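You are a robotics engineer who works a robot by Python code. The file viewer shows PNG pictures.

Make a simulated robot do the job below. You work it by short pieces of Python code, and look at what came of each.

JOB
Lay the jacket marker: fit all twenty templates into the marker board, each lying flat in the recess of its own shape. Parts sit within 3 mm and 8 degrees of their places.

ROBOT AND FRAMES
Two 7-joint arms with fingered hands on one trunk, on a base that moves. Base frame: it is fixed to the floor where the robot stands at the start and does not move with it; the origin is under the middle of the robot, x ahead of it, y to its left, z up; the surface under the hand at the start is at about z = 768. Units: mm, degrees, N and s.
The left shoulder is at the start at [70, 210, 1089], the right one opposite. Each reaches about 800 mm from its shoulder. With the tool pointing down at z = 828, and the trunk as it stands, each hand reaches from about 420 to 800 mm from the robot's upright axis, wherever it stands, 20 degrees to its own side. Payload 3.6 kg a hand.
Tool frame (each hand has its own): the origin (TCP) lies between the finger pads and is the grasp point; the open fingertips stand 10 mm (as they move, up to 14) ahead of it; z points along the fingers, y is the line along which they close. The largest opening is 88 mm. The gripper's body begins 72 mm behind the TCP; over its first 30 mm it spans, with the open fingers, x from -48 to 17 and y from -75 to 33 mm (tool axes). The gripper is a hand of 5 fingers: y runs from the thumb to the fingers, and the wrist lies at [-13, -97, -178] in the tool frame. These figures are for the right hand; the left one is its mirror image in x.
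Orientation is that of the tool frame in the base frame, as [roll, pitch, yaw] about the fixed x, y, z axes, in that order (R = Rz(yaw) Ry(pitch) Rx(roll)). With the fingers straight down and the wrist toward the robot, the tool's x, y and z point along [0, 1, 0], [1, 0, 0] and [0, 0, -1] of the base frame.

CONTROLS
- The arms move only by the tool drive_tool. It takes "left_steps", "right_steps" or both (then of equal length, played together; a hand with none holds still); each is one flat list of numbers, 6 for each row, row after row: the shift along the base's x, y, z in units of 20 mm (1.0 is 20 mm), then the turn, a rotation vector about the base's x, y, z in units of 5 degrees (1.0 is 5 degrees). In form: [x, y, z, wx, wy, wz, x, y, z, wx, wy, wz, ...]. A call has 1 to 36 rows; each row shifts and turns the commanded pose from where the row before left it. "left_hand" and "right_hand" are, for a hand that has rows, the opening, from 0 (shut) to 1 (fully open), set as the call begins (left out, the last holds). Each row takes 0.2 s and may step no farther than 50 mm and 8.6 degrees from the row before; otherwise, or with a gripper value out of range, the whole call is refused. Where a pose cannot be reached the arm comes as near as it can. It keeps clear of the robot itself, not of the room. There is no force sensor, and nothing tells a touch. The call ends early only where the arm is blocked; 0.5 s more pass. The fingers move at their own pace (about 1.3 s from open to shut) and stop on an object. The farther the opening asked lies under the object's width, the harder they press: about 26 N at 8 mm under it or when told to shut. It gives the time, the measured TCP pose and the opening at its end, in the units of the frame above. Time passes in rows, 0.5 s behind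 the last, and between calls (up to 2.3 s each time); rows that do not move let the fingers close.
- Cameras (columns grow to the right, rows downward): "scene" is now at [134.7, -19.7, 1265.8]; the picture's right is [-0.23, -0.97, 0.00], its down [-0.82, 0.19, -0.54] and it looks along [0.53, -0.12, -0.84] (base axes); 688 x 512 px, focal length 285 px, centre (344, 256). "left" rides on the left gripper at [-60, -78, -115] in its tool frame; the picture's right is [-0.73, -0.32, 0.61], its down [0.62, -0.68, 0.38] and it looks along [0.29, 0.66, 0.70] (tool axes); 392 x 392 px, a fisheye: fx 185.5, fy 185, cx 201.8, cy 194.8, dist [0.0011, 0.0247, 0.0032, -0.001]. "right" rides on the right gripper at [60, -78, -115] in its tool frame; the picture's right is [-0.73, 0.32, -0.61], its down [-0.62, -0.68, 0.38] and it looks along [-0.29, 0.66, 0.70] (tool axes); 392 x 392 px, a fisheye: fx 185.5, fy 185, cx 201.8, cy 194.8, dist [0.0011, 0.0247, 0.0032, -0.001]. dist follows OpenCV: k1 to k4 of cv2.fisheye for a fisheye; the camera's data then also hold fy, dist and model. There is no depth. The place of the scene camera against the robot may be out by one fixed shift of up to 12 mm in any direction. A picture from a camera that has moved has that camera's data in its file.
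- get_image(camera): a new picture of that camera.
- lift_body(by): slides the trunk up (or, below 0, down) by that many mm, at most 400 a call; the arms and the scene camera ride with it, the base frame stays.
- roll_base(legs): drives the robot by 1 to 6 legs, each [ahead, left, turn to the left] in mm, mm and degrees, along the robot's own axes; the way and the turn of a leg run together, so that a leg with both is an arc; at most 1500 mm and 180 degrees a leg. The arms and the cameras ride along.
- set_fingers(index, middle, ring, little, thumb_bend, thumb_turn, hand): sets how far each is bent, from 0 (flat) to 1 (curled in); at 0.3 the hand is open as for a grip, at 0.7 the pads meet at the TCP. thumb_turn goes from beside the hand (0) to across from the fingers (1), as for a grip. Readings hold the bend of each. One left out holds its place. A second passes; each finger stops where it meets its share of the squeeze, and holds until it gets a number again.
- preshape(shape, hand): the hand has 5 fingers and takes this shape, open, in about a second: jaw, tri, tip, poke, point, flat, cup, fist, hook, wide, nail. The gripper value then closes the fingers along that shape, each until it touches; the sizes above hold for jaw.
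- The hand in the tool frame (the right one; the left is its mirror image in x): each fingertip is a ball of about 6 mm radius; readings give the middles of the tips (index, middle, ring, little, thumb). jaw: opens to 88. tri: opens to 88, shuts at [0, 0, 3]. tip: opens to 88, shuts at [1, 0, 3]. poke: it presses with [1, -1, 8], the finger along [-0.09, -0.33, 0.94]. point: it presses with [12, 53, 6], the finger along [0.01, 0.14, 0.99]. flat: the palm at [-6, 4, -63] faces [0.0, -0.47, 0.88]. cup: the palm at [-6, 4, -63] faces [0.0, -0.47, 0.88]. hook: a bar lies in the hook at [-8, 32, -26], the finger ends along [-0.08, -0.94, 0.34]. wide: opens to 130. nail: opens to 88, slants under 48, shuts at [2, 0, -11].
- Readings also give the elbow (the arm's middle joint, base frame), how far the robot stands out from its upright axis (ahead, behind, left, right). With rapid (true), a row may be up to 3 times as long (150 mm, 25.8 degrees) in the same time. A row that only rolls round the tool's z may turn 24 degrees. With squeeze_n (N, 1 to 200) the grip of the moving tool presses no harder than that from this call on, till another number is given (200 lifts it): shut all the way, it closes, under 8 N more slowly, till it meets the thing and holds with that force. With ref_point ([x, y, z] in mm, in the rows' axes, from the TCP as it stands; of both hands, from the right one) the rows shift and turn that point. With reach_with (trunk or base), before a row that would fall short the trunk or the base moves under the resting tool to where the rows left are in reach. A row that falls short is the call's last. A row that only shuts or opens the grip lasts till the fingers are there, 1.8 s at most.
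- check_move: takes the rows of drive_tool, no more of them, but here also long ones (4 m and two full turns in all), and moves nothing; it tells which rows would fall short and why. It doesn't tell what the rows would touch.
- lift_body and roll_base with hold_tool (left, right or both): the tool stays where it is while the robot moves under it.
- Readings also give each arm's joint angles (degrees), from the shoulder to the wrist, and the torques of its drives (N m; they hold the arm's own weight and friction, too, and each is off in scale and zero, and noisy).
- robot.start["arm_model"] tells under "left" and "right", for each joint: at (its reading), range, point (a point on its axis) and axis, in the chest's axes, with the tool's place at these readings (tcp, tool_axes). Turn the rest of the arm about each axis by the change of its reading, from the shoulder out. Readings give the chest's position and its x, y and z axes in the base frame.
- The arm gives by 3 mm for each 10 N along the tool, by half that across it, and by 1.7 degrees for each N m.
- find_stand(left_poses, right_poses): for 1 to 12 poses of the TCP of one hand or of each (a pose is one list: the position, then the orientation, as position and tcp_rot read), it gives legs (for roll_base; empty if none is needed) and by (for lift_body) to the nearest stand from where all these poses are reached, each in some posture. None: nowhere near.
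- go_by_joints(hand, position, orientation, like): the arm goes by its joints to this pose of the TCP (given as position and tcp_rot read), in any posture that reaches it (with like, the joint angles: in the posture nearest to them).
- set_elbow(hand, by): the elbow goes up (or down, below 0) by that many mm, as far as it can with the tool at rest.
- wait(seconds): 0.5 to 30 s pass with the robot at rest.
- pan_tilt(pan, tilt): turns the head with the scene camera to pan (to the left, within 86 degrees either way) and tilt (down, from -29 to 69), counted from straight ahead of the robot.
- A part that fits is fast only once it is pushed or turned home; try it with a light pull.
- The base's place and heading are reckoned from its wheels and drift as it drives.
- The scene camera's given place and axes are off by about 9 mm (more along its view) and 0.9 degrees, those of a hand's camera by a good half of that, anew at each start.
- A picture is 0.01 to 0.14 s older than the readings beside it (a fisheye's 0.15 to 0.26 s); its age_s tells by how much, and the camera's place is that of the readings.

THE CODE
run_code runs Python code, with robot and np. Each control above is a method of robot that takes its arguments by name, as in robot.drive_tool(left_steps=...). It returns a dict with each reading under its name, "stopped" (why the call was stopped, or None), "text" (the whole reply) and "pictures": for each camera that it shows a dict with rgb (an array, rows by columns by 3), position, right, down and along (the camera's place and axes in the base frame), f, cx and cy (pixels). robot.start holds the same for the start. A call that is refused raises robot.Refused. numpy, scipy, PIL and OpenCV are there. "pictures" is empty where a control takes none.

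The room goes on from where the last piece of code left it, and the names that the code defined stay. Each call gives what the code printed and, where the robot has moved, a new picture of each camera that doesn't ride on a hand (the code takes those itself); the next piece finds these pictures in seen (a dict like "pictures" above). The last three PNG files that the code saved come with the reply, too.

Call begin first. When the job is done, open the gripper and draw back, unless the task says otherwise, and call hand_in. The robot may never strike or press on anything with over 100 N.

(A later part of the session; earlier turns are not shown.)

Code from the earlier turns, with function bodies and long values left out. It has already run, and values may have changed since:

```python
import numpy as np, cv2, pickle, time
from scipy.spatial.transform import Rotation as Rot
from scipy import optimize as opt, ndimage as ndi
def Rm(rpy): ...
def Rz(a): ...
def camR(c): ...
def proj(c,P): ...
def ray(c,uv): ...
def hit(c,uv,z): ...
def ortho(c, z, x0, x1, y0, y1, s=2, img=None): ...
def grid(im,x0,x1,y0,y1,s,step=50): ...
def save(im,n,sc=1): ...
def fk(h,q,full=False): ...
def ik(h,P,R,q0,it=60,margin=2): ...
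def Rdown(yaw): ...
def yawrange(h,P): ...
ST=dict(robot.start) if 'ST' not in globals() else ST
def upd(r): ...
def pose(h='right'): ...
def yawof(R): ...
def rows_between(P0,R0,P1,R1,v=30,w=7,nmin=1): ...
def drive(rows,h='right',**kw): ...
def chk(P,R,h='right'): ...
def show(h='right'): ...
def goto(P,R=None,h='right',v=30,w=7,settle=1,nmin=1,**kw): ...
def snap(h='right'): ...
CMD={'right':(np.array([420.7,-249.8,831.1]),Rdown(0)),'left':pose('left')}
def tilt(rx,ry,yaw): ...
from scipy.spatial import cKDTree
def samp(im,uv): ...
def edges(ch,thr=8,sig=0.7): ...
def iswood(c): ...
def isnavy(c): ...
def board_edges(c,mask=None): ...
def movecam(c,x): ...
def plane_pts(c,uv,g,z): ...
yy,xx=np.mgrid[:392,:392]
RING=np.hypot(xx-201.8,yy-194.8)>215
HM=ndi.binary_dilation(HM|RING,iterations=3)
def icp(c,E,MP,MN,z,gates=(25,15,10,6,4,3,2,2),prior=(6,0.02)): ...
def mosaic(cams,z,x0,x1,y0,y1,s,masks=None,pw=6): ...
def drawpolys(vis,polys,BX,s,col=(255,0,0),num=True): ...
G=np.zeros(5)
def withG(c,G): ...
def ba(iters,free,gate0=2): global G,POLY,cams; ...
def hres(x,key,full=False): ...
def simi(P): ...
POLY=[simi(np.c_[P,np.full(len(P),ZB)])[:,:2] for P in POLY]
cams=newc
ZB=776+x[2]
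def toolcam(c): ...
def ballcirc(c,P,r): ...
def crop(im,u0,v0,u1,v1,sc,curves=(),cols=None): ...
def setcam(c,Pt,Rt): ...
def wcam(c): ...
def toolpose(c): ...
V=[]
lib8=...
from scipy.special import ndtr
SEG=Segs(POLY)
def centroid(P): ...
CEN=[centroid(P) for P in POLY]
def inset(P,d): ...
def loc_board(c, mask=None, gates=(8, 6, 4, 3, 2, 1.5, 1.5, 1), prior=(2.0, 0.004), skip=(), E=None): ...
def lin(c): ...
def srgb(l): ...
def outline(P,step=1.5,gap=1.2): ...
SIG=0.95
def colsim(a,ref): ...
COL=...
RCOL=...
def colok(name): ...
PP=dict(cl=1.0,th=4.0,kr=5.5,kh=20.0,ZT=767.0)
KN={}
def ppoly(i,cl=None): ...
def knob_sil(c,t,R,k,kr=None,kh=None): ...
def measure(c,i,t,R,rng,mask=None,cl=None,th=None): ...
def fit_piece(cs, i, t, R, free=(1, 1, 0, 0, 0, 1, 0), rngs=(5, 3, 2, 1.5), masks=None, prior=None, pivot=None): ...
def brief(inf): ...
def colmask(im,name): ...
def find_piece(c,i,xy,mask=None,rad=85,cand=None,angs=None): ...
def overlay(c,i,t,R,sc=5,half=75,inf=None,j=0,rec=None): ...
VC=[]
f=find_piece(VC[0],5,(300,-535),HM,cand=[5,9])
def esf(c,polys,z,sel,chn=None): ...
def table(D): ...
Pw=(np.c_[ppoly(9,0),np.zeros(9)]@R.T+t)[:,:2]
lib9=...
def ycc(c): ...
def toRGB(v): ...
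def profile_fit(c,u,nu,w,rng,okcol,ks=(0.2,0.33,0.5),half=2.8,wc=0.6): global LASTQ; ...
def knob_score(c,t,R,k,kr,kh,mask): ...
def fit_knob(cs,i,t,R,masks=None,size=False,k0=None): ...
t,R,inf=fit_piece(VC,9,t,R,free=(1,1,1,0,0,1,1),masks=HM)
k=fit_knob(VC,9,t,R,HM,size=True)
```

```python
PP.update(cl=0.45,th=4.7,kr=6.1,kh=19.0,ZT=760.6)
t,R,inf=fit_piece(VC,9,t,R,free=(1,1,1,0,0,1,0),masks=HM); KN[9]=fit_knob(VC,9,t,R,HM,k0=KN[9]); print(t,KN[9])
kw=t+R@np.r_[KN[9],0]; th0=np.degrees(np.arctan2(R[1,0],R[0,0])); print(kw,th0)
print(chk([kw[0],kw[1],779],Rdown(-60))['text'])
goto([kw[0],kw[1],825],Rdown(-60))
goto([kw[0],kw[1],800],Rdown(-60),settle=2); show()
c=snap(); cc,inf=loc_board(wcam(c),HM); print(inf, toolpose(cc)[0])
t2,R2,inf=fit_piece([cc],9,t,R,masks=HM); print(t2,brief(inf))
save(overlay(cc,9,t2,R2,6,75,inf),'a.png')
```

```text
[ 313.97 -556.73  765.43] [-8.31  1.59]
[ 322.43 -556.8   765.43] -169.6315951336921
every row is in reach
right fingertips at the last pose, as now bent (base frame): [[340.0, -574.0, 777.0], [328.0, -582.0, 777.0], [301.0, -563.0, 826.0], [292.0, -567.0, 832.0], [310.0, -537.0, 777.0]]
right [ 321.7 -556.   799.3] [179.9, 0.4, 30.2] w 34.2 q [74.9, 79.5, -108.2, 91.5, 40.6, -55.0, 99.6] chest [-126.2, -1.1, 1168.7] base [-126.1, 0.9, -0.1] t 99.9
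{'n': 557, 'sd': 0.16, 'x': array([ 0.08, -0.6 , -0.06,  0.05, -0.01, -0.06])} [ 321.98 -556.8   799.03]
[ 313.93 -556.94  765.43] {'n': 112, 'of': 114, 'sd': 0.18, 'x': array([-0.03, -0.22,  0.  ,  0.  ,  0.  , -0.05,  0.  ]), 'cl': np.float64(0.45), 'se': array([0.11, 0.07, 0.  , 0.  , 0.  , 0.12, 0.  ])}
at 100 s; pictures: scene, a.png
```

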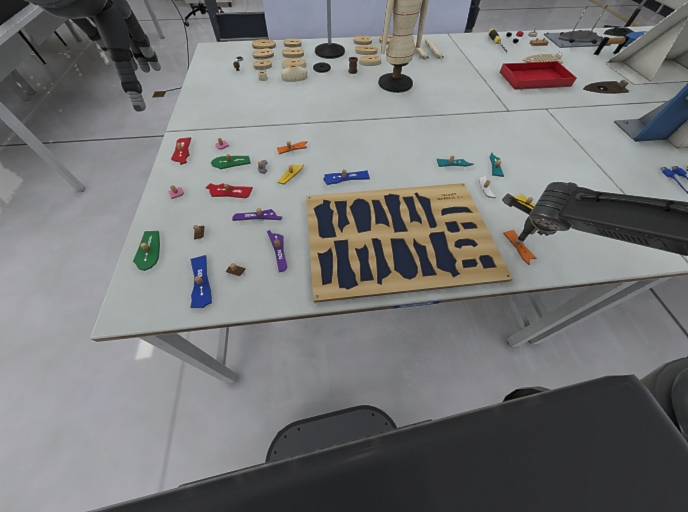

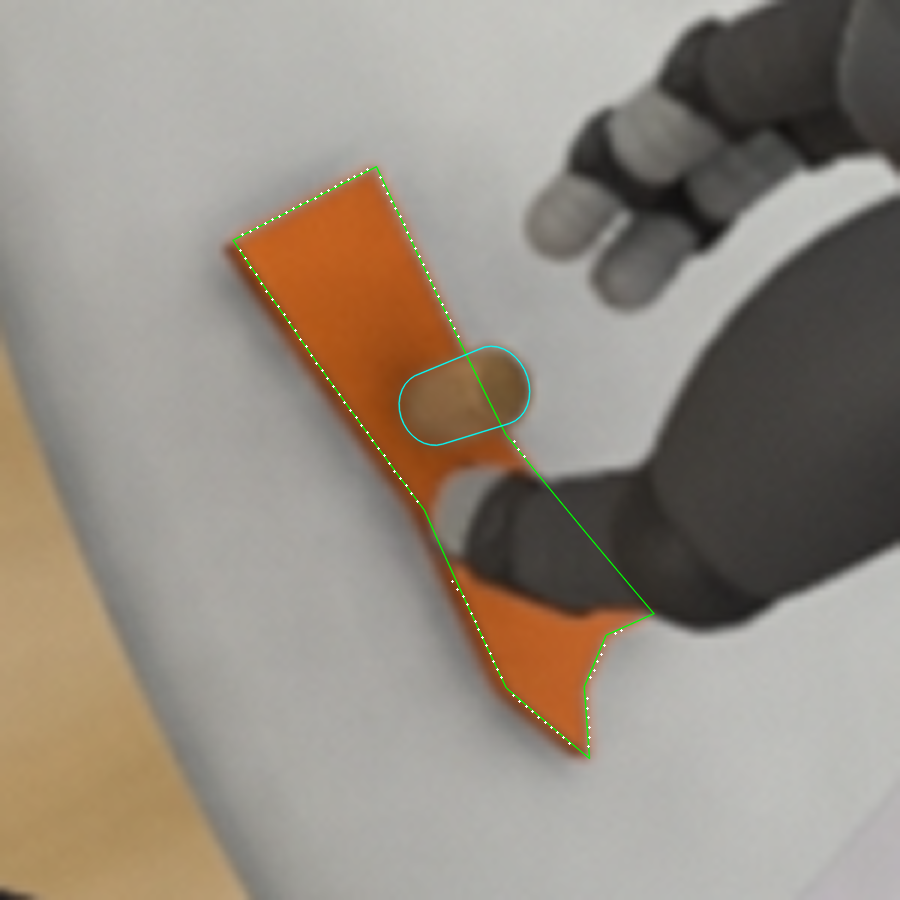

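```python
goto([kw[0]+0.3,kw[1],779.5],v=10,settle=1)
r=drive([[0]*6],right_hand=0.0,squeeze_n=12); r=drive([[0]*6]*2); show(); print(ST['right_fingertips'])
c1=snap(); cc1,inf=loc_board(wcam(c1),HM); print(inf, toolpose(cc1)[0])
t1,R1,inf1=fit_piece([cc1],9,t,R,free=(1,1,1,1,1,1,0),masks=HM); print(t1,brief(inf1))
goto([kw[0],kw[1],810],v=8,settle=2); show(); print(ST['right_fingertips'])
c2=snap(); cc2,inf=loc_board(wcam(c2),HM); print(inf, toolpose(cc2)[0])
Pa,Ra=toolpose(cc1); Pb,Rb=toolpose(cc2)
t2,R2,inf2=fit_piece([cc2],9,Pb+Rb@Ra.T@(t1-Pa),Rb@Ra.T@R1,free=(1,1,1,1,1,1,0),masks=HM); print(t2,brief(inf2))
print('knob in tool',Ra.T@(t1+R1@np.r_[KN[9],0]-Pa),Rb.T@(t2+R2@np.r_[KN[9],0]-Pb), R1[:,2]*57.3,R2[:,2]*57.3)
save(np.hstack([overlay(cc1,9,t1,R1,5,75,inf1),overlay(cc2,9,t2,R2,5,75,inf2)]),'a.png')
```

```text
right [ 322.  -557.5  779. ] [179.8, 0.4, 30.2] w 3.1 q [72.2, 77.3, -108.7, 88.7, 39.2, -52.5, 102.2] chest [-126.1, -1.1, 1168.7] base [-126.1, 0.9, -0.1] t 104.1
[[7.8, 8.2, 4.1], [-6.8, 7.4, 3.0], [-20.6, -3.6, -55.0], [-30.1, -4.7, -59.1], [-0.8, -10.1, 3.1]]
{'n': 425, 'sd': 0.14, 'x': array([ 0.26, -0.39, -0.61,  0.05,  0.02, -0.06])} [ 322.39 -557.49  778.11]
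[ 314.86 -557.62  766.81] {'n': 79, 'of': 103, 'sd': 0.09, 'x': array([ 0.9 , -0.89,  1.38,  1.29,  0.08, -2.18,  0.  ]), 'cl': np.float64(0.45), 'se': array([0.24, 0.48, 0.58, 0.93, 0.97, 0.67, 0.  ])}
right [ 321.9 -557.9  809.1] [179.8, 0.4, 30.2] w 4.0 q [74.9, 80.5, -106.4, 92.4, 41.4, -56.2, 97.9] chest [-126.1, -1.2, 1168.7] base [-126.1, 0.9, -0.1] t 105.5
[[7.8, 8.2, 4.1], [-6.8, 7.4, 3.0], [-22.1, -3.6, -55.1], [-30.1, -4.7, -59.1], [-0.8, -10.1, 3.1]]
{'n': 546, 'sd': 0.11, 'x': array([ 1.06, -0.77, -1.29,  0.06,  0.02, -0.06])} [ 323.03 -558.1   807.67]
[ 315.59 -558.78  795.92] {'n': 56, 'of': 103, 'sd': 0.09, 'x': array([ 0.09, -0.56, -0.44,  0.36, -0.26,  0.64,  0.  ]), 'cl': np.float64(0.45), 'se': array([0.26, 0.52, 0.68, 1.51, 1.09, 0.72, 0.  ])}
knob in tool [ 0.62  0.89 11.32] [ 0.47  1.33 11.73] [ 0.06 -1.29 57.29] [-0.19 -1.66 57.28]
at 105 s; pictures: scene, a.png
```

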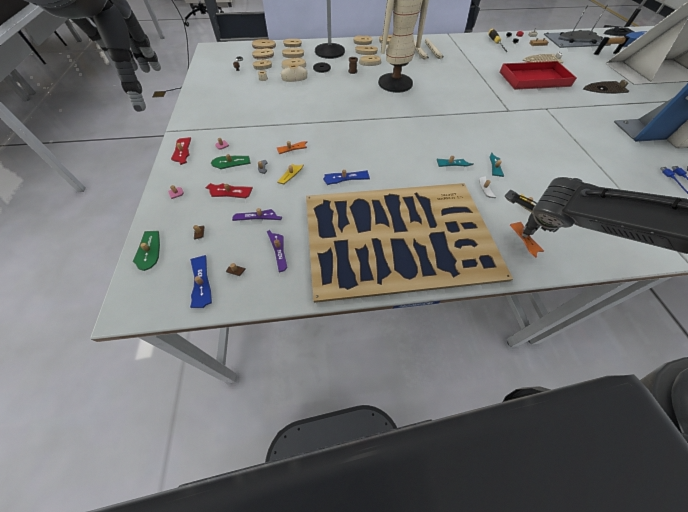

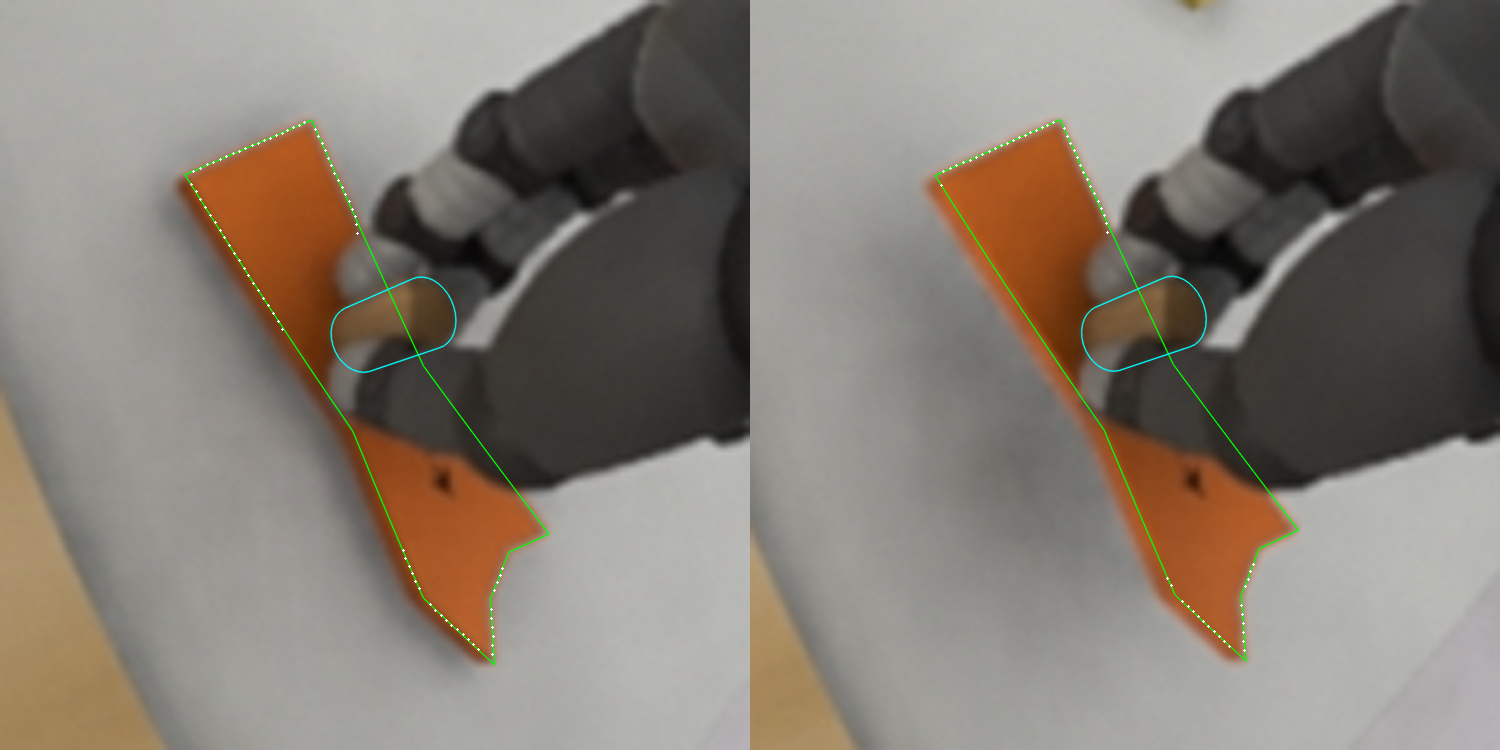

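```python
src=open('lib9.py').read()
src=src.replace("ks=(0.2,0.33,0.5)","ks=(0.15,0.25,0.4,0.6,0.85,1.2,1.7,2.4)")
old=src[src.index("    b1=ndtr(-tt/.76)"):src.index("    top=toRGB(co[:,:,0])")]
new='''    b1=ndtr(-tt/.76); b3=ndtr((tt-w[:,None])/.76); c1=ndtr(-tt/1.4); c3=ndtr((tt-w[:,None])/1.4); best=None
    for k in ks:
        A=np.stack([b1+k*(1-b1-b3),b3],-1); co=np.einsum('nkl,ndl->ndk',np.linalg.pinv(A),IY)
        e=((Yg-srgb(np.einsum('nlk,ndk->ndl',A,co)))**2).sum(2)
        A=np.stack([c1+k**.45*(1-c1-c3),c3],-1); cc=np.einsum('nkl,ndlc->ndkc',np.linalg.pinv(A),IC)
        e=e+wc*((IC-np.einsum('nlk,ndkc->ndlc',A,cc))**2).sum((2,3))+25*np.log(k/.55)**2
        co=np.concatenate([co[...,None],cc],-1)
        if best is None: best=[e,co]
        else: m=e<best[0]; best[0]=np.where(m,e,best[0]); best[1]=np.where(m[...,None,None],co,best[1])
    tot=((Yg-Yg.mean(2,keepdims=True))**2).sum(2)+wc*((IC-IC.mean(2,keepdims=True))**2).sum((2,3))+1e-6
    sc=(best[0]+30)/tot; co=best[1]
'''
src=src.replace(old,new); open('lib9.py','w').write(src); exec(src)
im=c2['rgb'].astype(np.float32); Y=im.mean(-1); sat=im.max(-1)-im.min(-1)
m=(sat<22)&(Y<125); m[:150]=False; m[:,:172]=False; m[255:,:192]=False; m[:205,:180]=False
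m=ndi.binary_opening(m,iterations=1); lab,n=ndi.label(m); m=lab==lab[230,280]
kn=np.zeros((392,392),np.uint8); cv2.fillConvexPoly(kn,knob_sil(cc2,t2,R2,KN[9]).round().astype(np.int32),1)
m=ndi.binary_closing(m|kn.astype(bool),iterations=3); m[:,290:]|=HM[:,290:]
HMC=ndi.binary_dilation(m|RING,iterations=3)
vis=c2['rgb'].copy(); vis[HMC&~ndi.binary_erosion(HMC)]=(255,0,0)
for cc_,tt_,RR_ in((cc1,t1,R1),(cc2,t2,R2)):
    ta,Ra_,inf=fit_piece([cc_],9,tt_,RR_,free=(1,1,1,1,1,1,0),masks=HMC); Pa,Ra=toolpose(cc_)
    print(brief(inf),'knob',Ra.T@(ta+Ra_@np.r_[KN[9],0]-Pa),Ra_[:,2]*57.3,np.degrees(np.arctan2(Ra_[1,0],Ra_[0,0])))
t2,R2=ta,Ra_
ta,Ra_,inf0=fit_piece(VC,9,t,R,free=(1,1,1,1,1,1,1),masks=HM); print(ta,brief(inf0))
save(np.hstack([cv2.resize(vis,(900,900)),overlay(cc2,9,t2,R2,6,75,inf)]),'a.png')
```

```text
{'n': 105, 'of': 110, 'sd': 0.1, 'x': array([ 0.06, -0.23, -0.17, -0.05,  0.15, -0.1 ,  0.  ]), 'cl': np.float64(0.45), 'se': array([0.19, 0.37, 0.45, 0.63, 0.73, 0.49, 0.  ])} knob [ 0.55  1.12 11.51] [ 0.2  -1.24 57.29] -171.9138380733996
{'n': 106, 'of': 110, 'sd': 0.12, 'x': array([-0.1 ,  0.13,  0.37,  1.47, -0.28, -0.06,  0.  ]), 'cl': np.float64(0.45), 'se': array([0.18, 0.39, 0.48, 0.62, 0.71, 0.5 , 0.  ])} knob [ 0.44  1.18 11.33] [-0.47 -3.13 57.21] -171.2427795060749
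[ 313.99 -556.79  765.34] {'n': 341, 'of': 353, 'sd': 0.14, 'x': array([ 0.03, -0.06, -0.08,  0.94,  0.08, -0.  , -0.06]), 'cl': np.float64(0.39), 'se': array([0.09, 0.06, 0.14, 0.51, 0.21, 0.1 , 0.04])}
at 105 s; pictures: a.png
```

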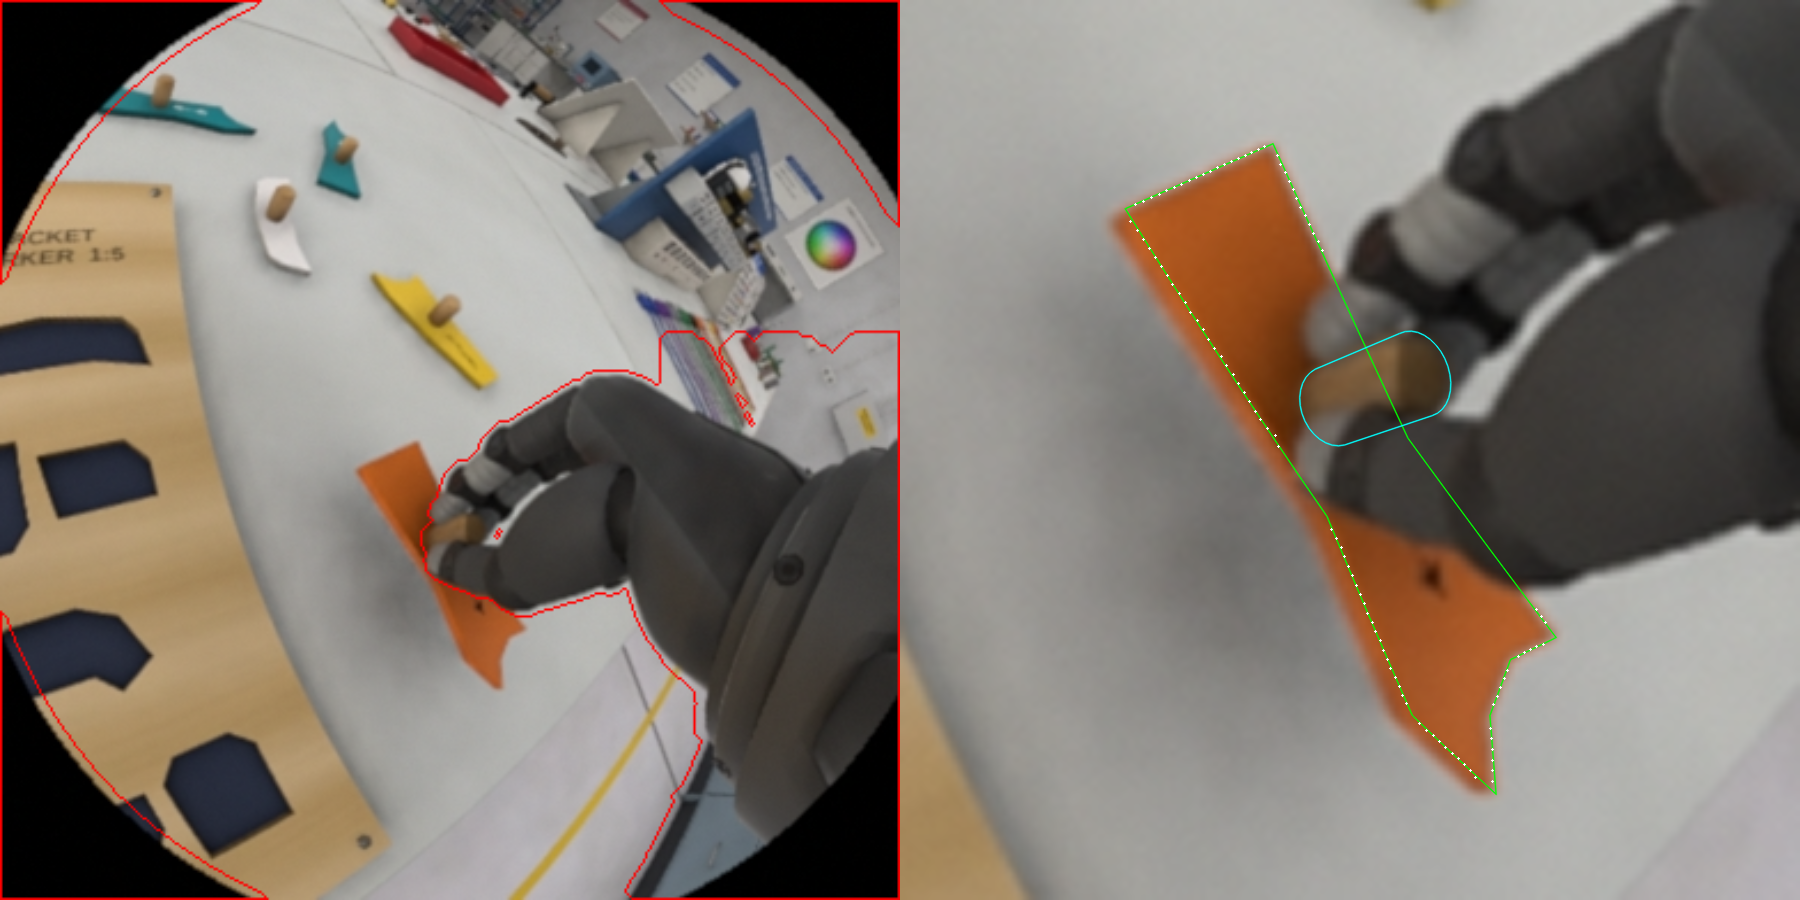

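```python
lib10=r'''
def wrap(a): return (a+180)%360-180
def ang(R): return float(np.degrees(np.arctan2(R[1,0],R[0,0])))
def cyaw(h='right'):
    a=yawof(CMD[h][1]); return a if a>-135 else a+360
def path_rows(wps,h='right',v=35,w=7.5):
    P0,R0=CMD[h]; y0=cyaw(h); rows=[]
    for P,yaw in wps:
        P=np.array(P,float); n=max(1,int(np.ceil(abs(yaw-y0)/80)))
        Pa=P0.copy()
        for k in range(1,n+1):
            P1=Pa+(P-Pa)*k/n; R1=Rdown(y0+(yaw-y0)*k/n); rows+=rows_between(P0,R0,P1,R1,v,w); P0,R0=P1,R1
        y0=yaw
    return rows,P0,R0
def check_path(wps,h='right'):
    rows,_,_=path_rows(wps,h,120,20); return robot.check_move(**{h+'_steps':[float(x) for r in rows for x in r]})['text']
def travel(wps,h='right',v=35,w=7.5,settle=2,check=True,**kw):
    if check:
        t=check_path(wps,h)
        if not t.startswith('every row'): raise RuntimeError('not in reach: '+t)
    rows,P,R=path_rows(wps,h,v,w); r=drive(rows+[[0]*6]*settle,h,**kw); CMD[h]=(P,R)
    Pm,Rm_=pose(h); e=np.linalg.norm(Pm-P); ea=Rot.from_matrix(Rm_@R.T).magnitude()*57.3
    if r.get('stopped') or e>6 or ea>2:
        print('!! off by',Pm-P,ea); print(r['text'][:400])
        if r.get('stopped') or e>10 or ea>3: CMD[h]=(Pm,Rm_); raise RuntimeError('move fell short')
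    return r
# map frame <- base frame: Pmap = MT + Rz(MA) Pbase
if 'MF' not in globals(): MF=dict(t=np.zeros(3),a=0.0)
def b2m(P): return MF['t']+Rz(MF['a'])@np.asarray(P,float)
def m2b(P): return Rz(-MF['a'])@(np.asarray(P,float)-MF['t'])
def mcam(c):
    if c['cam']=='scene': d=dict(c)
    else: d=wcam(c)
    R=Rz(MF['a'])@camR(d); d['position']=b2m(d['position']); d['right'],d['down'],d['along']=R.T; return d
PLACED=set() if 'PLACED' not in globals() else PLACED
def piece_mask(c,i,t,R,grow=4):
    P=ppoly(i,-0.5); P=np.vstack([a+np.linspace(0,1,4,endpoint=False)[:,None]*(b-a) for a,b in zip(P,np.roll(P,-1,0))]); m=np.zeros(c['rgb'].shape[:2],np.uint8)
    for z in(0,-PP['th']/2,-PP['th']): cv2.fillPoly(m,[proj(c,t+np.c_[P,np.full(len(P),z)]@R.T).round().astype(np.int32)],1)
    return ndi.binary_dilation(m,iterations=grow)
def look_held(i,held,prior=(2,2,1.0,0.7,0.7,3,1),rngs=(3,2,1.5),verbose=True):
    c=snap(); c0=mcam(c); Pt,Rt=toolpose(c0)
    mask=HMC|piece_mask(c0,i,Pt+Rt@held[0],Rt@held[1])
    cc,bi=loc_board(c0,mask,skip=PLACED); Pt,Rt=toolpose(cc)
    t,R,inf=fit_piece([cc],i,Pt+Rt@held[0],Rt@held[1],free=(1,1,1,1,1,1,0),masks=HMC,prior=prior,rngs=rngs,pivot=Pt+[0,0,-3])
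    o=dict(c=cc,t=t,R=R,inf=inf,Pt=Pt,Rt=Rt,held=(Rt.T@(t-Pt),Rt.T@R),bi=bi,i=i)
    if verbose: print(f"board n{bi['n']} sd{bi['sd']} tool-cmd {Pt-b2m(CMD['right'][0])} | piece n{inf['n']}/{inf['of']} sd{inf['sd']} dxy {t[:2]-CEN[i]} bottom {t[2]-PP['th']-ZB:.2f} ang {ang(R):.2f} tilt {R[:2,2]*57.3} knob in tool {Rt.T@(t+R@np.r_[KN[i],0]-Pt)}")
    return o
def view(o,sc=5,half=80): return overlay(o['c'],o['i'],o['t'],o['R'],sc,half,o['inf'],0,o['i'])
def target_tool(i,held,h):
    # tool place and yaw (map frame) that put the piece's underside h above the board's top
    a=-ang(Rdown(0)@held[1]); a=a if a>-100 else a+360
    return np.r_[CEN[i],ZB+PP['th']+h]-Rdown(a)@held[0],a
'''
open('lib10.py','w').write(lib10); exec(lib10)
HMC=ndi.binary_fill_holes(HMC&~ndi.binary_dilation(RING,iterations=3)|HMC&(xx>250)&(yy>140)&(yy<330))|HMC
Pb,Rb=toolpose(cc2)
t2,R2,inf=fit_piece([cc2],9,t2,Rz(ang(R2)),free=(1,1,1,1,1,1,0),masks=HMC,prior=(2,2,1,.5,.5,3,1)); held=(Rb.T@(t2-Pb),Rb.T@R2); print(brief(inf))
P,a=target_tool(9,held,8); print(P,a)
P0=CMD['right'][0]
travel([([P0[0],P0[1],835],cyaw()),([P[0],P[1],835],a)]); show()
travel([(P,a)],v=15)
o=look_held(9,held); save(view(o),'a.png'); save(o['c']['rgb'],'b.png',2)
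```

```text
{'n': 105, 'of': 110, 'sd': 0.24, 'x': array([ 0.15, -0.47, -0.4 ,  0.61,  0.03, -0.38,  0.  ]), 'cl': np.float64(0.45), 'se': array([0.13, 0.25, 0.33, 0.43, 0.41, 0.29, 0.  ])}
[ 332.54 -153.95  796.9 ] 111.7671268759744
right [ 334.6 -153.8  834.6] [179.9, 0.0, -158.2] w 4.1 q [79.0, 46.4, -102.0, 89.7, 121.5, -59.9, -83.7] chest [-127.1, 0.2, 1166.0] base [-126.1, 0.9, -0.1] t 112.1
board n1174 sd0.16 tool-cmd [-0.09 -0.94 -0.26] | piece n104/113 sd0.24 dxy [ 0.44 -2.78] bottom 8.58 ang -5.72 tilt [0.74 2.01] knob in tool [-0.01  0.47 10.97]
at 113 s; pictures: scene, a.png, b.png
```

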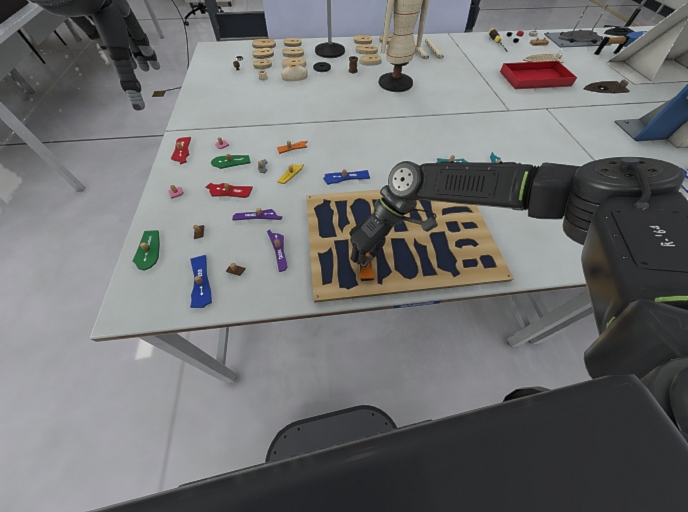

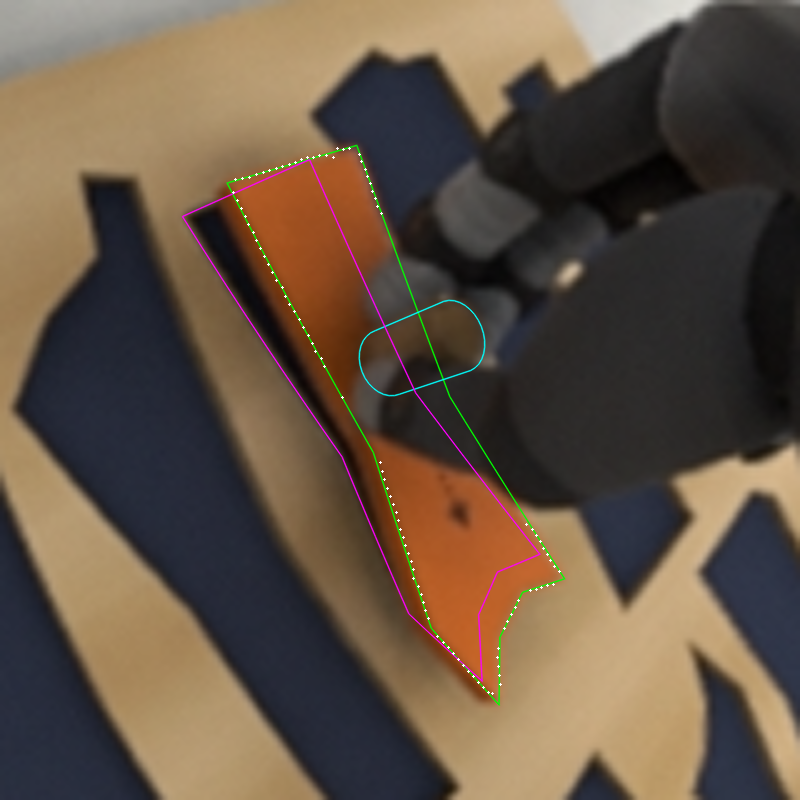

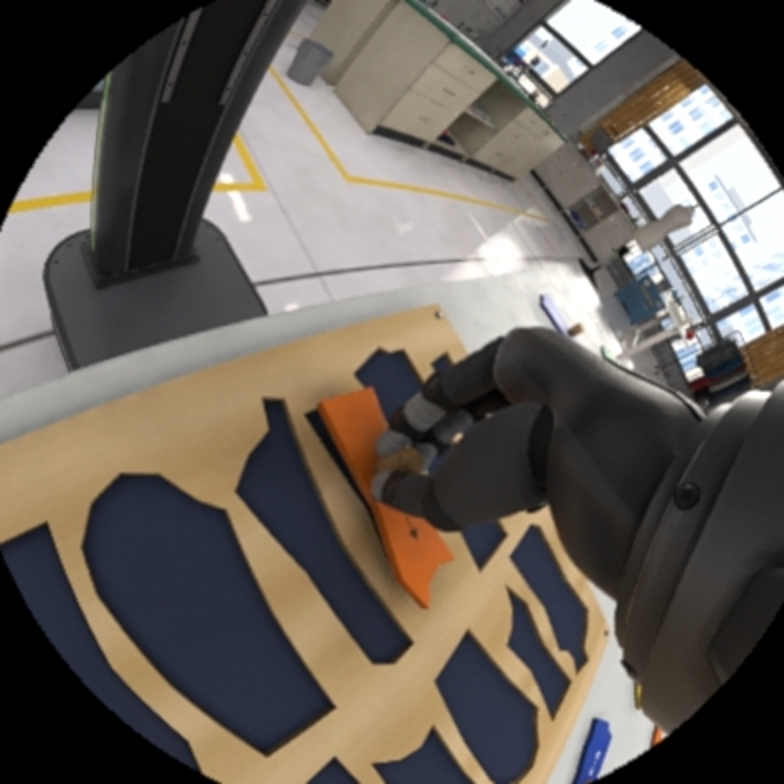

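```python
print(ST['right_fingertips'],ST['right_bend'])
for k in range(4):
    o=look_held(9,o['held'],prior=(2,2,2,3,3,3,1)); upd(robot.wait(seconds=2)); print(ST['right_fingertips'],ST['right_bend'],ST['right_gripper_width'])
save(view(o),'a.png')
```

```text
[[7.4, 7.3, 3.1], [-5.9, 6.2, 3.7], [-22.1, -3.6, -55.1], [-30.1, -4.7, -59.1], [0.8, -8.9, 3.5]] [0.68, 0.69, 1.0, 1.0, 0.67, 1.0]
board n1196 sd0.16 tool-cmd [-0.1  -0.93 -0.33] | piece n102/113 sd0.22 dxy [ 0.48 -3.1 ] bottom 8.91 ang -5.57 tilt [1.24 3.08] knob in tool [ 0.08  0.13 10.53]
[[7.4, 7.3, 3.1], [-5.9, 6.2, 3.7], [-22.1, -3.6, -55.1], [-30.1, -4.7, -59.1], [0.8, -8.9, 3.5]] [0.68, 0.69, 1.0, 1.0, 0.67, 1.0] 4.1
board n1190 sd0.17 tool-cmd [-0.19 -1.08 -1.21] | piece n99/113 sd0.15 dxy [ 0.3  -3.35] bottom 8.16 ang -5.69 tilt [1.04 3.01] knob in tool [ 0.2   0.08 10.43]
[[7.7, 6.7, 2.5], [-8.0, 8.1, 2.5], [-22.1, -3.6, -55.1], [-30.1, -4.7, -59.1], [-0.3, -9.2, 2.0]] [0.69, 0.69, 1.0, 1.0, 0.68, 1.0] 4.4
board n1189 sd0.17 tool-cmd [-0.19 -1.08 -1.22] | piece n100/112 sd0.25 dxy [ 0.73 -2.99] bottom 8.29 ang -4.33 tilt [1.5  3.51] knob in tool [-0.21  0.11 10.24]
[[7.7, 6.7, 2.5], [-8.0, 8.1, 2.5], [-22.1, -3.6, -55.1], [-30.1, -4.7, -59.1], [-0.3, -9.2, 2.0]] [0.69, 0.69, 1.0, 1.0, 0.68, 1.0] 4.4
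board n1188 sd0.17 tool-cmd [-0.19 -1.09 -1.2 ] | piece n100/112 sd0.26 dxy [ 0.77 -2.83] bottom 8.12 ang -4.36 tilt [1.43 3.68] knob in tool [-0.3   0.25 10.44]
[[5.8, 7.3, 3.7], [-8.0, 8.1, 2.5], [-22.1, -3.6, -55.1], [-30.1, -4.7, -59.1], [-0.3, -9.2, 2.0]] [0.68, 0.69, 1.0, 1.0, 0.68, 1.0] 3.8
at 121 s; pictures: scene, a.png
```

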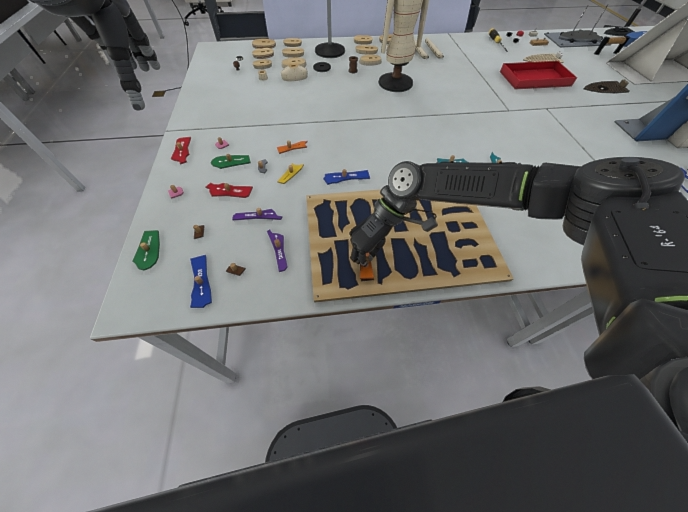

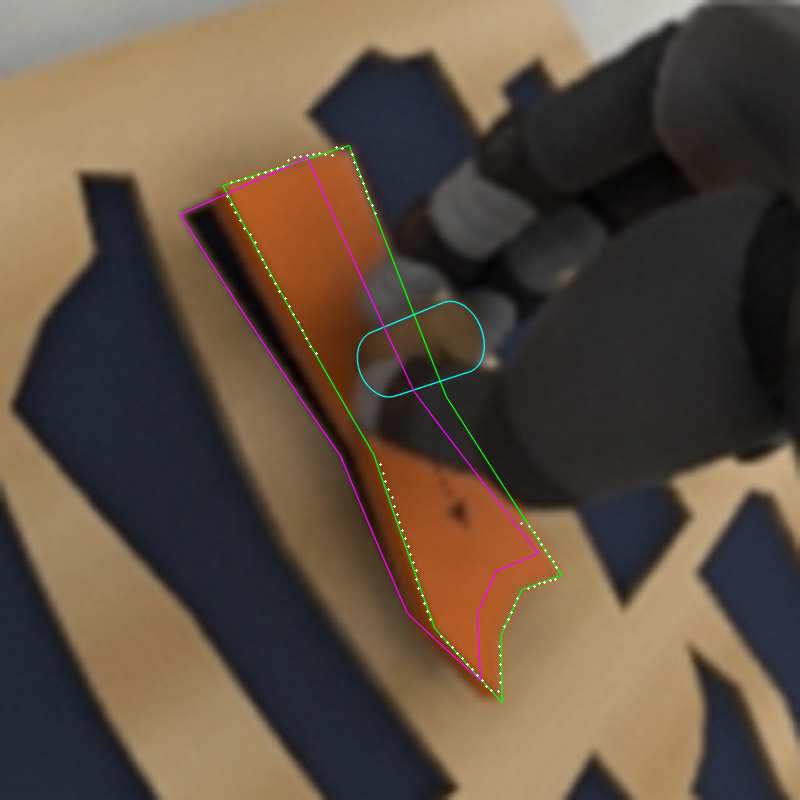

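```python
lib11=r'''
def correct(o,h,gain=1.0,level=0.0,v=10,settle=2,off=(0,0),dang=0.0,**kw):
    # move so that the held piece lies over its recess with its underside h above the board's top
    i=o['i']; da=(dang-ang(o['R']))*gain; dR=Rz(da)
    if level:
        n=o['R'][:,2]; rv=np.cross(n,[0,0,1.])*level; dR=dR@Rot.from_rotvec(rv).as_matrix()
    tb=o['t']-PP['th']*o['R'][:,2]
    d=np.r_[CEN[i]+off,ZB+h]-(o['Pt']+dR@(tb-o['Pt'])); d[:2]*=gain
    P,R=CMD['right']; A=Rz(-MF['a'])
    return goto(P+A@d,A@dR@A.T@R,v=v,w=4,settle=settle,**kw)
'''
open('lib11.py','w').write(lib11); exec(lib11)
correct(o,3,level=0.5); o=look_held(9,o['held'],prior=(2,2,1,1,1,3,1))
correct(o,2.5); o=look_held(9,o['held'],prior=(2,2,1,1,1,3,1))
save(view(o),'a.png')
```

```text
board n1185 sd0.17 tool-cmd [-0.26 -0.43 -1.  ] | piece n78/114 sd0.23 dxy [0.41 0.71] bottom 3.28 ang -0.83 tilt [1.27 3.27] knob in tool [-0.72  0.07 10.31]
board n1193 sd0.17 tool-cmd [ 0.1  -0.53 -1.03] | piece n85/113 sd0.26 dxy [0.09 0.34] bottom 1.99 ang -2.25 tilt [1.28 1.71] knob in tool [-0.66  0.63 10.76]
at 123 s; pictures: scene, a.png
```

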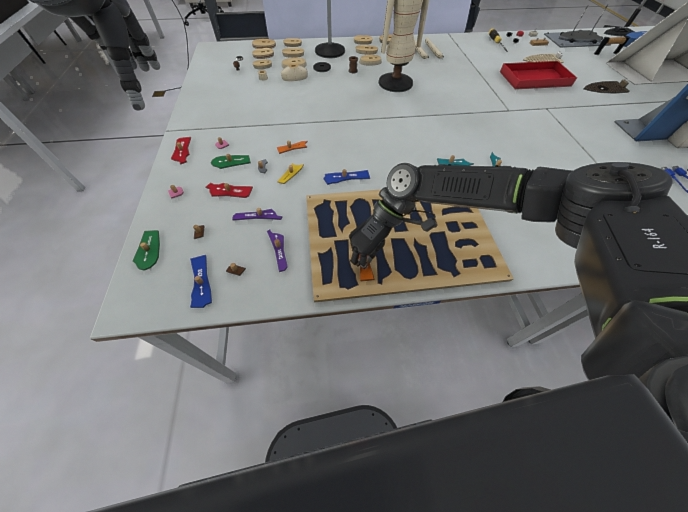

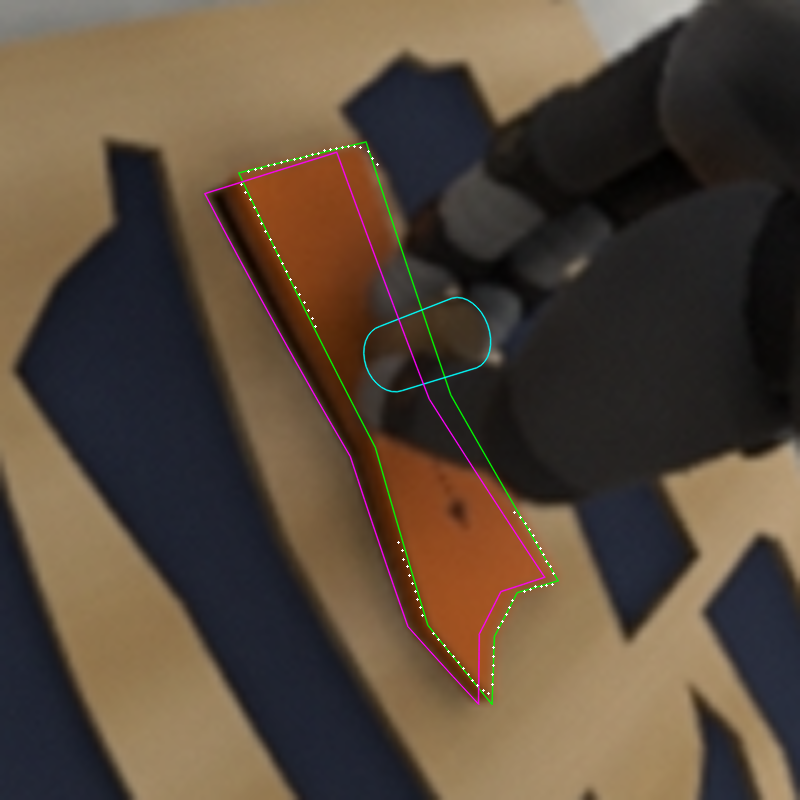

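```python
lib12=r'''
RB=(150,650,-560,20); RS=8
def make_raster():
    m=np.ones(((RB[1]-RB[0])*RS,(RB[3]-RB[2])*RS),np.uint8)*255
    for P in POLY: cv2.fillPoly(m,[(np.c_[(RB[3]-P[:,1])*RS,(RB[1]-P[:,0])*RS]*16).round().astype(np.int32)],0,cv2.LINE_8,4)
    return cv2.GaussianBlur(m,(0,0),0.8).astype(np.float32)/255
WOODR=make_raster()
def woodat(c,uv):
    p=hit(c,uv,ZB); return ndi.map_coordinates(WOODR,[(RB[1]-p[...,0])*RS,(RB[3]-p[...,1])*RS],order=1,mode='nearest')
def profile_fit(c,u,nu,w,rng,okcol,half=2.8,wc=0.5,onboard=None):
    ds=np.arange(-rng,rng+.01,0.25); L=15; n=len(u)
    tt=-half+np.linspace(0,1,L)[None,:]*(2*half+w[:,None])
    pos=u[:,None,None,:]+(ds[None,:,None]+tt[:,None,:])[...,None]*nu[:,None,None,:]
    I=samp(ycc(c),pos); Yg=srgb(I[...,0]); IY=I[...,0]; IC=I[...,1:]
    fo=(np.arange(24)+.5)*0.25
    if c.get('layers',True) and c['cam']!='scene':
        aw=woodat(c,u[:,None,None,:]+(ds[None,:,None]+w[:,None,None]+fo[None,None,:])[...,None]*nu[:,None,None,:])
    else: aw=np.ones((n,len(ds),24))
    def basis(s):
        b1=ndtr(-tt/s); b3=ndtr((tt-w[:,None])/s); x=(tt-w[:,None])[...,None]
        e=np.r_[np.arange(24)*.25,99]; K=ndtr((x-e[:-1])/s)-ndtr((x-e[1:])/s)
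        bw=np.einsum('nlf,ndf->ndl',K,aw); o=np.ones_like(bw)
        return b1[:,None]*o,(1-b1-b3)[:,None]*o,bw,b3[:,None]-bw
    b1,b2,bw,bd=basis(.76); c1,c2,cw,cd=basis(1.4)
    # brightness: top, side, light ground, dark ground, with weak priors
    A=np.stack([b1,b2,bw,bd],-1); wt=116*np.clip(IY,0.01,1)**(-0.545)
    Aw=A*wt[...,None]; H=np.einsum('ndlk,ndlj->ndkj',Aw,Aw); b=np.einsum('ndlk,ndl->ndk',Aw,IY*wt)
    t0=np.clip(IY[...,:3].mean(-1),0.01,1); pw=(6/(0.45*t0))**2
    v=np.array([-.55,1,0,0]); H=H+pw[...,None,None]*np.outer(v,v)
    for k,m,s in((2,0.2,0.12),(3,0.017,0.012)): H[...,k,k]+=(4/s)**2; b[...,k]+=(4/s)**2*m
    co=np.linalg.solve(H,b[...,None])[...,0]
    e=((Yg-srgb(np.einsum('ndlk,ndk->ndl',A,co)))**2).sum(2)+pw*(co@v)**2+(4*(co[...,2]-.2)/.12)**2+(4*(co[...,3]-.017)/.012)**2
    kk=np.clip(co[...,1]/np.maximum(co[...,0],.005),0.05,3)**.45
    A=np.stack([c1+kk[...,None]*c2,cw,cd],-1); H=np.einsum('ndlk,ndlj->ndkj',A,A); b=np.einsum('ndlk,ndlc->ndkc',A,IC)
    pm=np.array([[0,0],[-20,15],[3,-1]],float); pl=np.array([1e-4,0.03,0.5])
    cc=np.linalg.solve(H+np.diag(pl),b+pl[:,None]*pm)
    e=e+wc*(((IC-np.einsum('ndlk,ndkc->ndlc',A,cc))**2).sum((2,3))+(pl[:,None]*(cc-pm)**2).sum((2,3)))
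    tot=((Yg-Yg.mean(2,keepdims=True))**2).sum(2)+wc*((IC-IC.mean(2,keepdims=True))**2).sum((2,3))+1e-6
    sc=(e+30)/tot
    top=toRGB(np.concatenate([co[...,:1],cc[:,:,0]],-1)); f=aw[...,:8].mean(-1)[...,None]
    bg=toRGB(f*np.concatenate([co[...,2:3],cc[:,:,1]],-1)+(1-f)*np.concatenate([co[...,3:],cc[:,:,2]],-1))
    ok=okcol(top,bg); s2=np.where(ok,sc,9)+0.002*np.abs(ds)[None]
    j=s2.argmin(1); n=np.arange(len(u)); jj=np.clip(j,1,len(ds)-2)
    a,b,cc=sc[n,jj-1],sc[n,jj],sc[n,jj+1]; d=ds[jj]+0.25*np.clip(0.5*(a-cc)/np.maximum(a-2*b+cc,1e-9),-1,1)
    good=(s2[n,j]<0.2)&(j==jj)&(b<=a+.001)&(b<=cc+.001)
    global LASTQ; LASTQ=b[good]
    return d,good,b
def colok(name):
    ref=COL[name]
    def f(top,bg):
        a,b=colsim(top,ref); a2,b2=colsim(bg,ref)
        if name=='white': return (a<6)&(b>0.55)&((a2>6)|(b2<b*0.93))
        if name=='gray': return (a<7)&(b>0.45)&(b<1.35)&((a2>7)|(b2>b*1.2)|(b2<b*0.7))
        if name=='brown': return (a<11)&(b>0.35)&(b<1.5)&((a2>10)|(b2>1.6*b)|(b2<0.6*b))
        return (a<12)&(b>0.33)&(b<1.4)&((a2>8)|(b2<0.5*b))
    return f
'''
open('lib12.py','w').write(lib12); exec(lib12)
t0=time.time()
for th in(4,4.5,5,5.5,6):
    PP['th']=th
    ta,Ra_,inf0=fit_piece(VC,9,t,R,free=(1,1,1,0,0,1,1),masks=HM); print(th,ta,brief(inf0),LASTQ.mean().round(4))
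    ta,Ra_,inf0=fit_piece([cc2],9,t2,R2,free=(1,1,1,1,1,1,0),masks=HMC); print('   ',ta,ang(Ra_),Ra_[:2,2]*57.3,inf0['n'],inf0['sd'],LASTQ.mean().round(4))
    ta,Ra_,inf=fit_piece([o['c']],9,o['t'],o['R'],free=(1,1,1,1,1,1,0),masks=HMC); print('   ',ta-np.r_[CEN[9],ZB+th],ang(Ra_),Ra_[:2,2]*57.3,inf['n'],inf['sd'],LASTQ.mean().round(4))
PP['th']=5;ta,Ra_,inf=fit_piece([o['c']],9,o['t'],o['R'],free=(1,1,1,1,1,1,0),masks=HMC)
print(time.time()-t0)
u=proj(o['c'],ta).astype(int)
save(np.hstack([overlay(o['c'],9,ta,Ra_,6,65,inf,0,9),crop(o['c']['rgb'],u[0]-65,u[1]-65,u[0]+65,u[1]+65,6)]),'a.png')
```

```text
4 [ 313.98 -556.75  765.12] {'n': 347, 'of': 356, 'sd': 0.15, 'x': array([ 0.02, -0.02, -0.3 ,  0.  ,  0.  ,  0.02, -0.11]), 'cl': np.float64(0.34), 'se': array([0.09, 0.05, 0.14, 0.  , 0.  , 0.07, 0.03])} 0.0187
    [ 315.51 -558.4   796.25] -171.30666010479632 [-0.35 -1.76] 100 0.15 0.0229
    [-0.03 -0.01  2.58] -1.631104490269735 [1.03 1.86] 100 0.21 0.0326
4.5 [ 313.97 -556.75  765.31] {'n': 344, 'of': 354, 'sd': 0.14, 'x': array([ 0.01, -0.03, -0.11,  0.  ,  0.  ,  0.  , -0.05]), 'cl': np.float64(0.4), 'se': array([0.09, 0.05, 0.13, 0.  , 0.  , 0.08, 0.03])} 0.0168
    [ 315.51 -558.63  796.23] -171.30894832890428 [-0.41 -2.83] 102 0.15 0.0222
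    [-0.05  0.07  2.06] -1.8080533990864478 [0.96 1.86] 102 0.18 0.0301
5 [ 313.96 -556.76  765.5 ] {'n': 343, 'of': 354, 'sd': 0.14, 'x': array([-0.  , -0.03,  0.07,  0.  ,  0.  , -0.02,  0.  ]), 'cl': np.float64(0.45), 'se': array([0.08, 0.05, 0.14, 0.  , 0.  , 0.08, 0.03])} 0.0166
    [ 315.51 -558.83  796.26] -171.32111282982137 [-0.38 -3.76] 104 0.15 0.023
    [-0.06  0.17  1.54] -1.953860271026753 [0.91 1.9 ] 104 0.19 0.031
5.5 [ 313.96 -556.77  765.67] {'n': 342, 'of': 353, 'sd': 0.16, 'x': array([-0.01, -0.04,  0.24,  0.  ,  0.  , -0.04,  0.06]), 'cl': np.float64(0.51), 'se': array([0.09, 0.05, 0.14, 0.  , 0.  , 0.08, 0.04])} 0.017
    [ 315.47 -558.92  796.43] -171.20326784508364 [-0.49 -4.83] 102 0.16 0.0255
    [-0.    0.29  1.05] -1.9418995468333047 [1.09 1.76] 104 0.19 0.0336
6 [ 313.95 -556.78  765.83] {'n': 340, 'of': 352, 'sd': 0.17, 'x': array([-0.01, -0.05,  0.4 ,  0.  ,  0.  , -0.06,  0.11]), 'cl': np.float64(0.56), 'se': array([0.09, 0.06, 0.14, 0.  , 0.  , 0.08, 0.04])} 0.0184
    [ 315.44 -559.04  796.59] -171.10408258951682 [-0.56 -5.95] 97 0.16 0.0284
    [-0.04  0.5   0.42] -2.234601075276028 [0.89 1.66] 102 0.26 0.0369
10.814215421676636
at 123 s; pictures: a.png
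```

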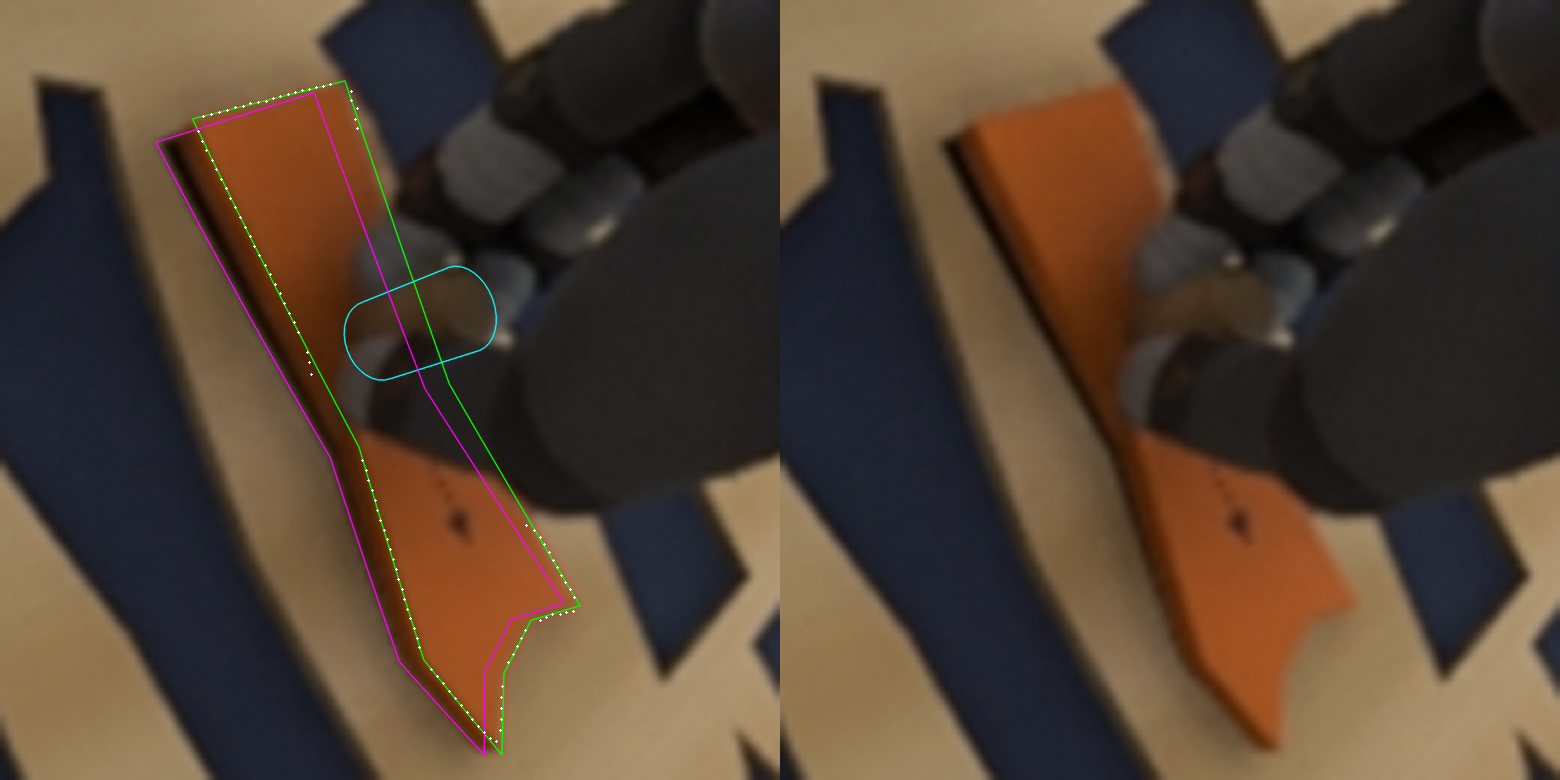

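```python
PP.update(th=4.7,cl=0.42)
o=look_held(9,o['held'],prior=(2,2,1,1,1,3,1))
correct(o,2.0); o=look_held(9,o['held'],prior=(2,2,1,1,1,3,1))
correct(o,-3.0,v=2); o=look_held(9,o['held'],prior=(2,2,2,2,2,3,1))
save(view(o,6,70),'a.png')
```

```text
board n1188 sd0.17 tool-cmd [ 0.1  -0.53 -1.03] | piece n102/114 sd0.17 dxy [0.03 0.13] bottom 1.87 ang -1.73 tilt [1.13 1.81] knob in tool [-0.46  0.4  10.89]
board n1197 sd0.16 tool-cmd [-0.34 -0.23 -2.37] | piece n104/114 sd0.17 dxy [-0.04  0.46] bottom 0.72 ang 1.12 tilt [0.06 2.63] knob in tool [-0.66  0.11 10.99]
board n1198 sd0.16 tool-cmd [-0.24 -0.79 -1.52] | piece n104/114 sd0.22 dxy [-0.4  -0.43] bottom -1.46 ang 0.12 tilt [0.82 4.72] knob in tool [-0.17  0.27 10.23]
at 125 s; pictures: scene, a.png
```

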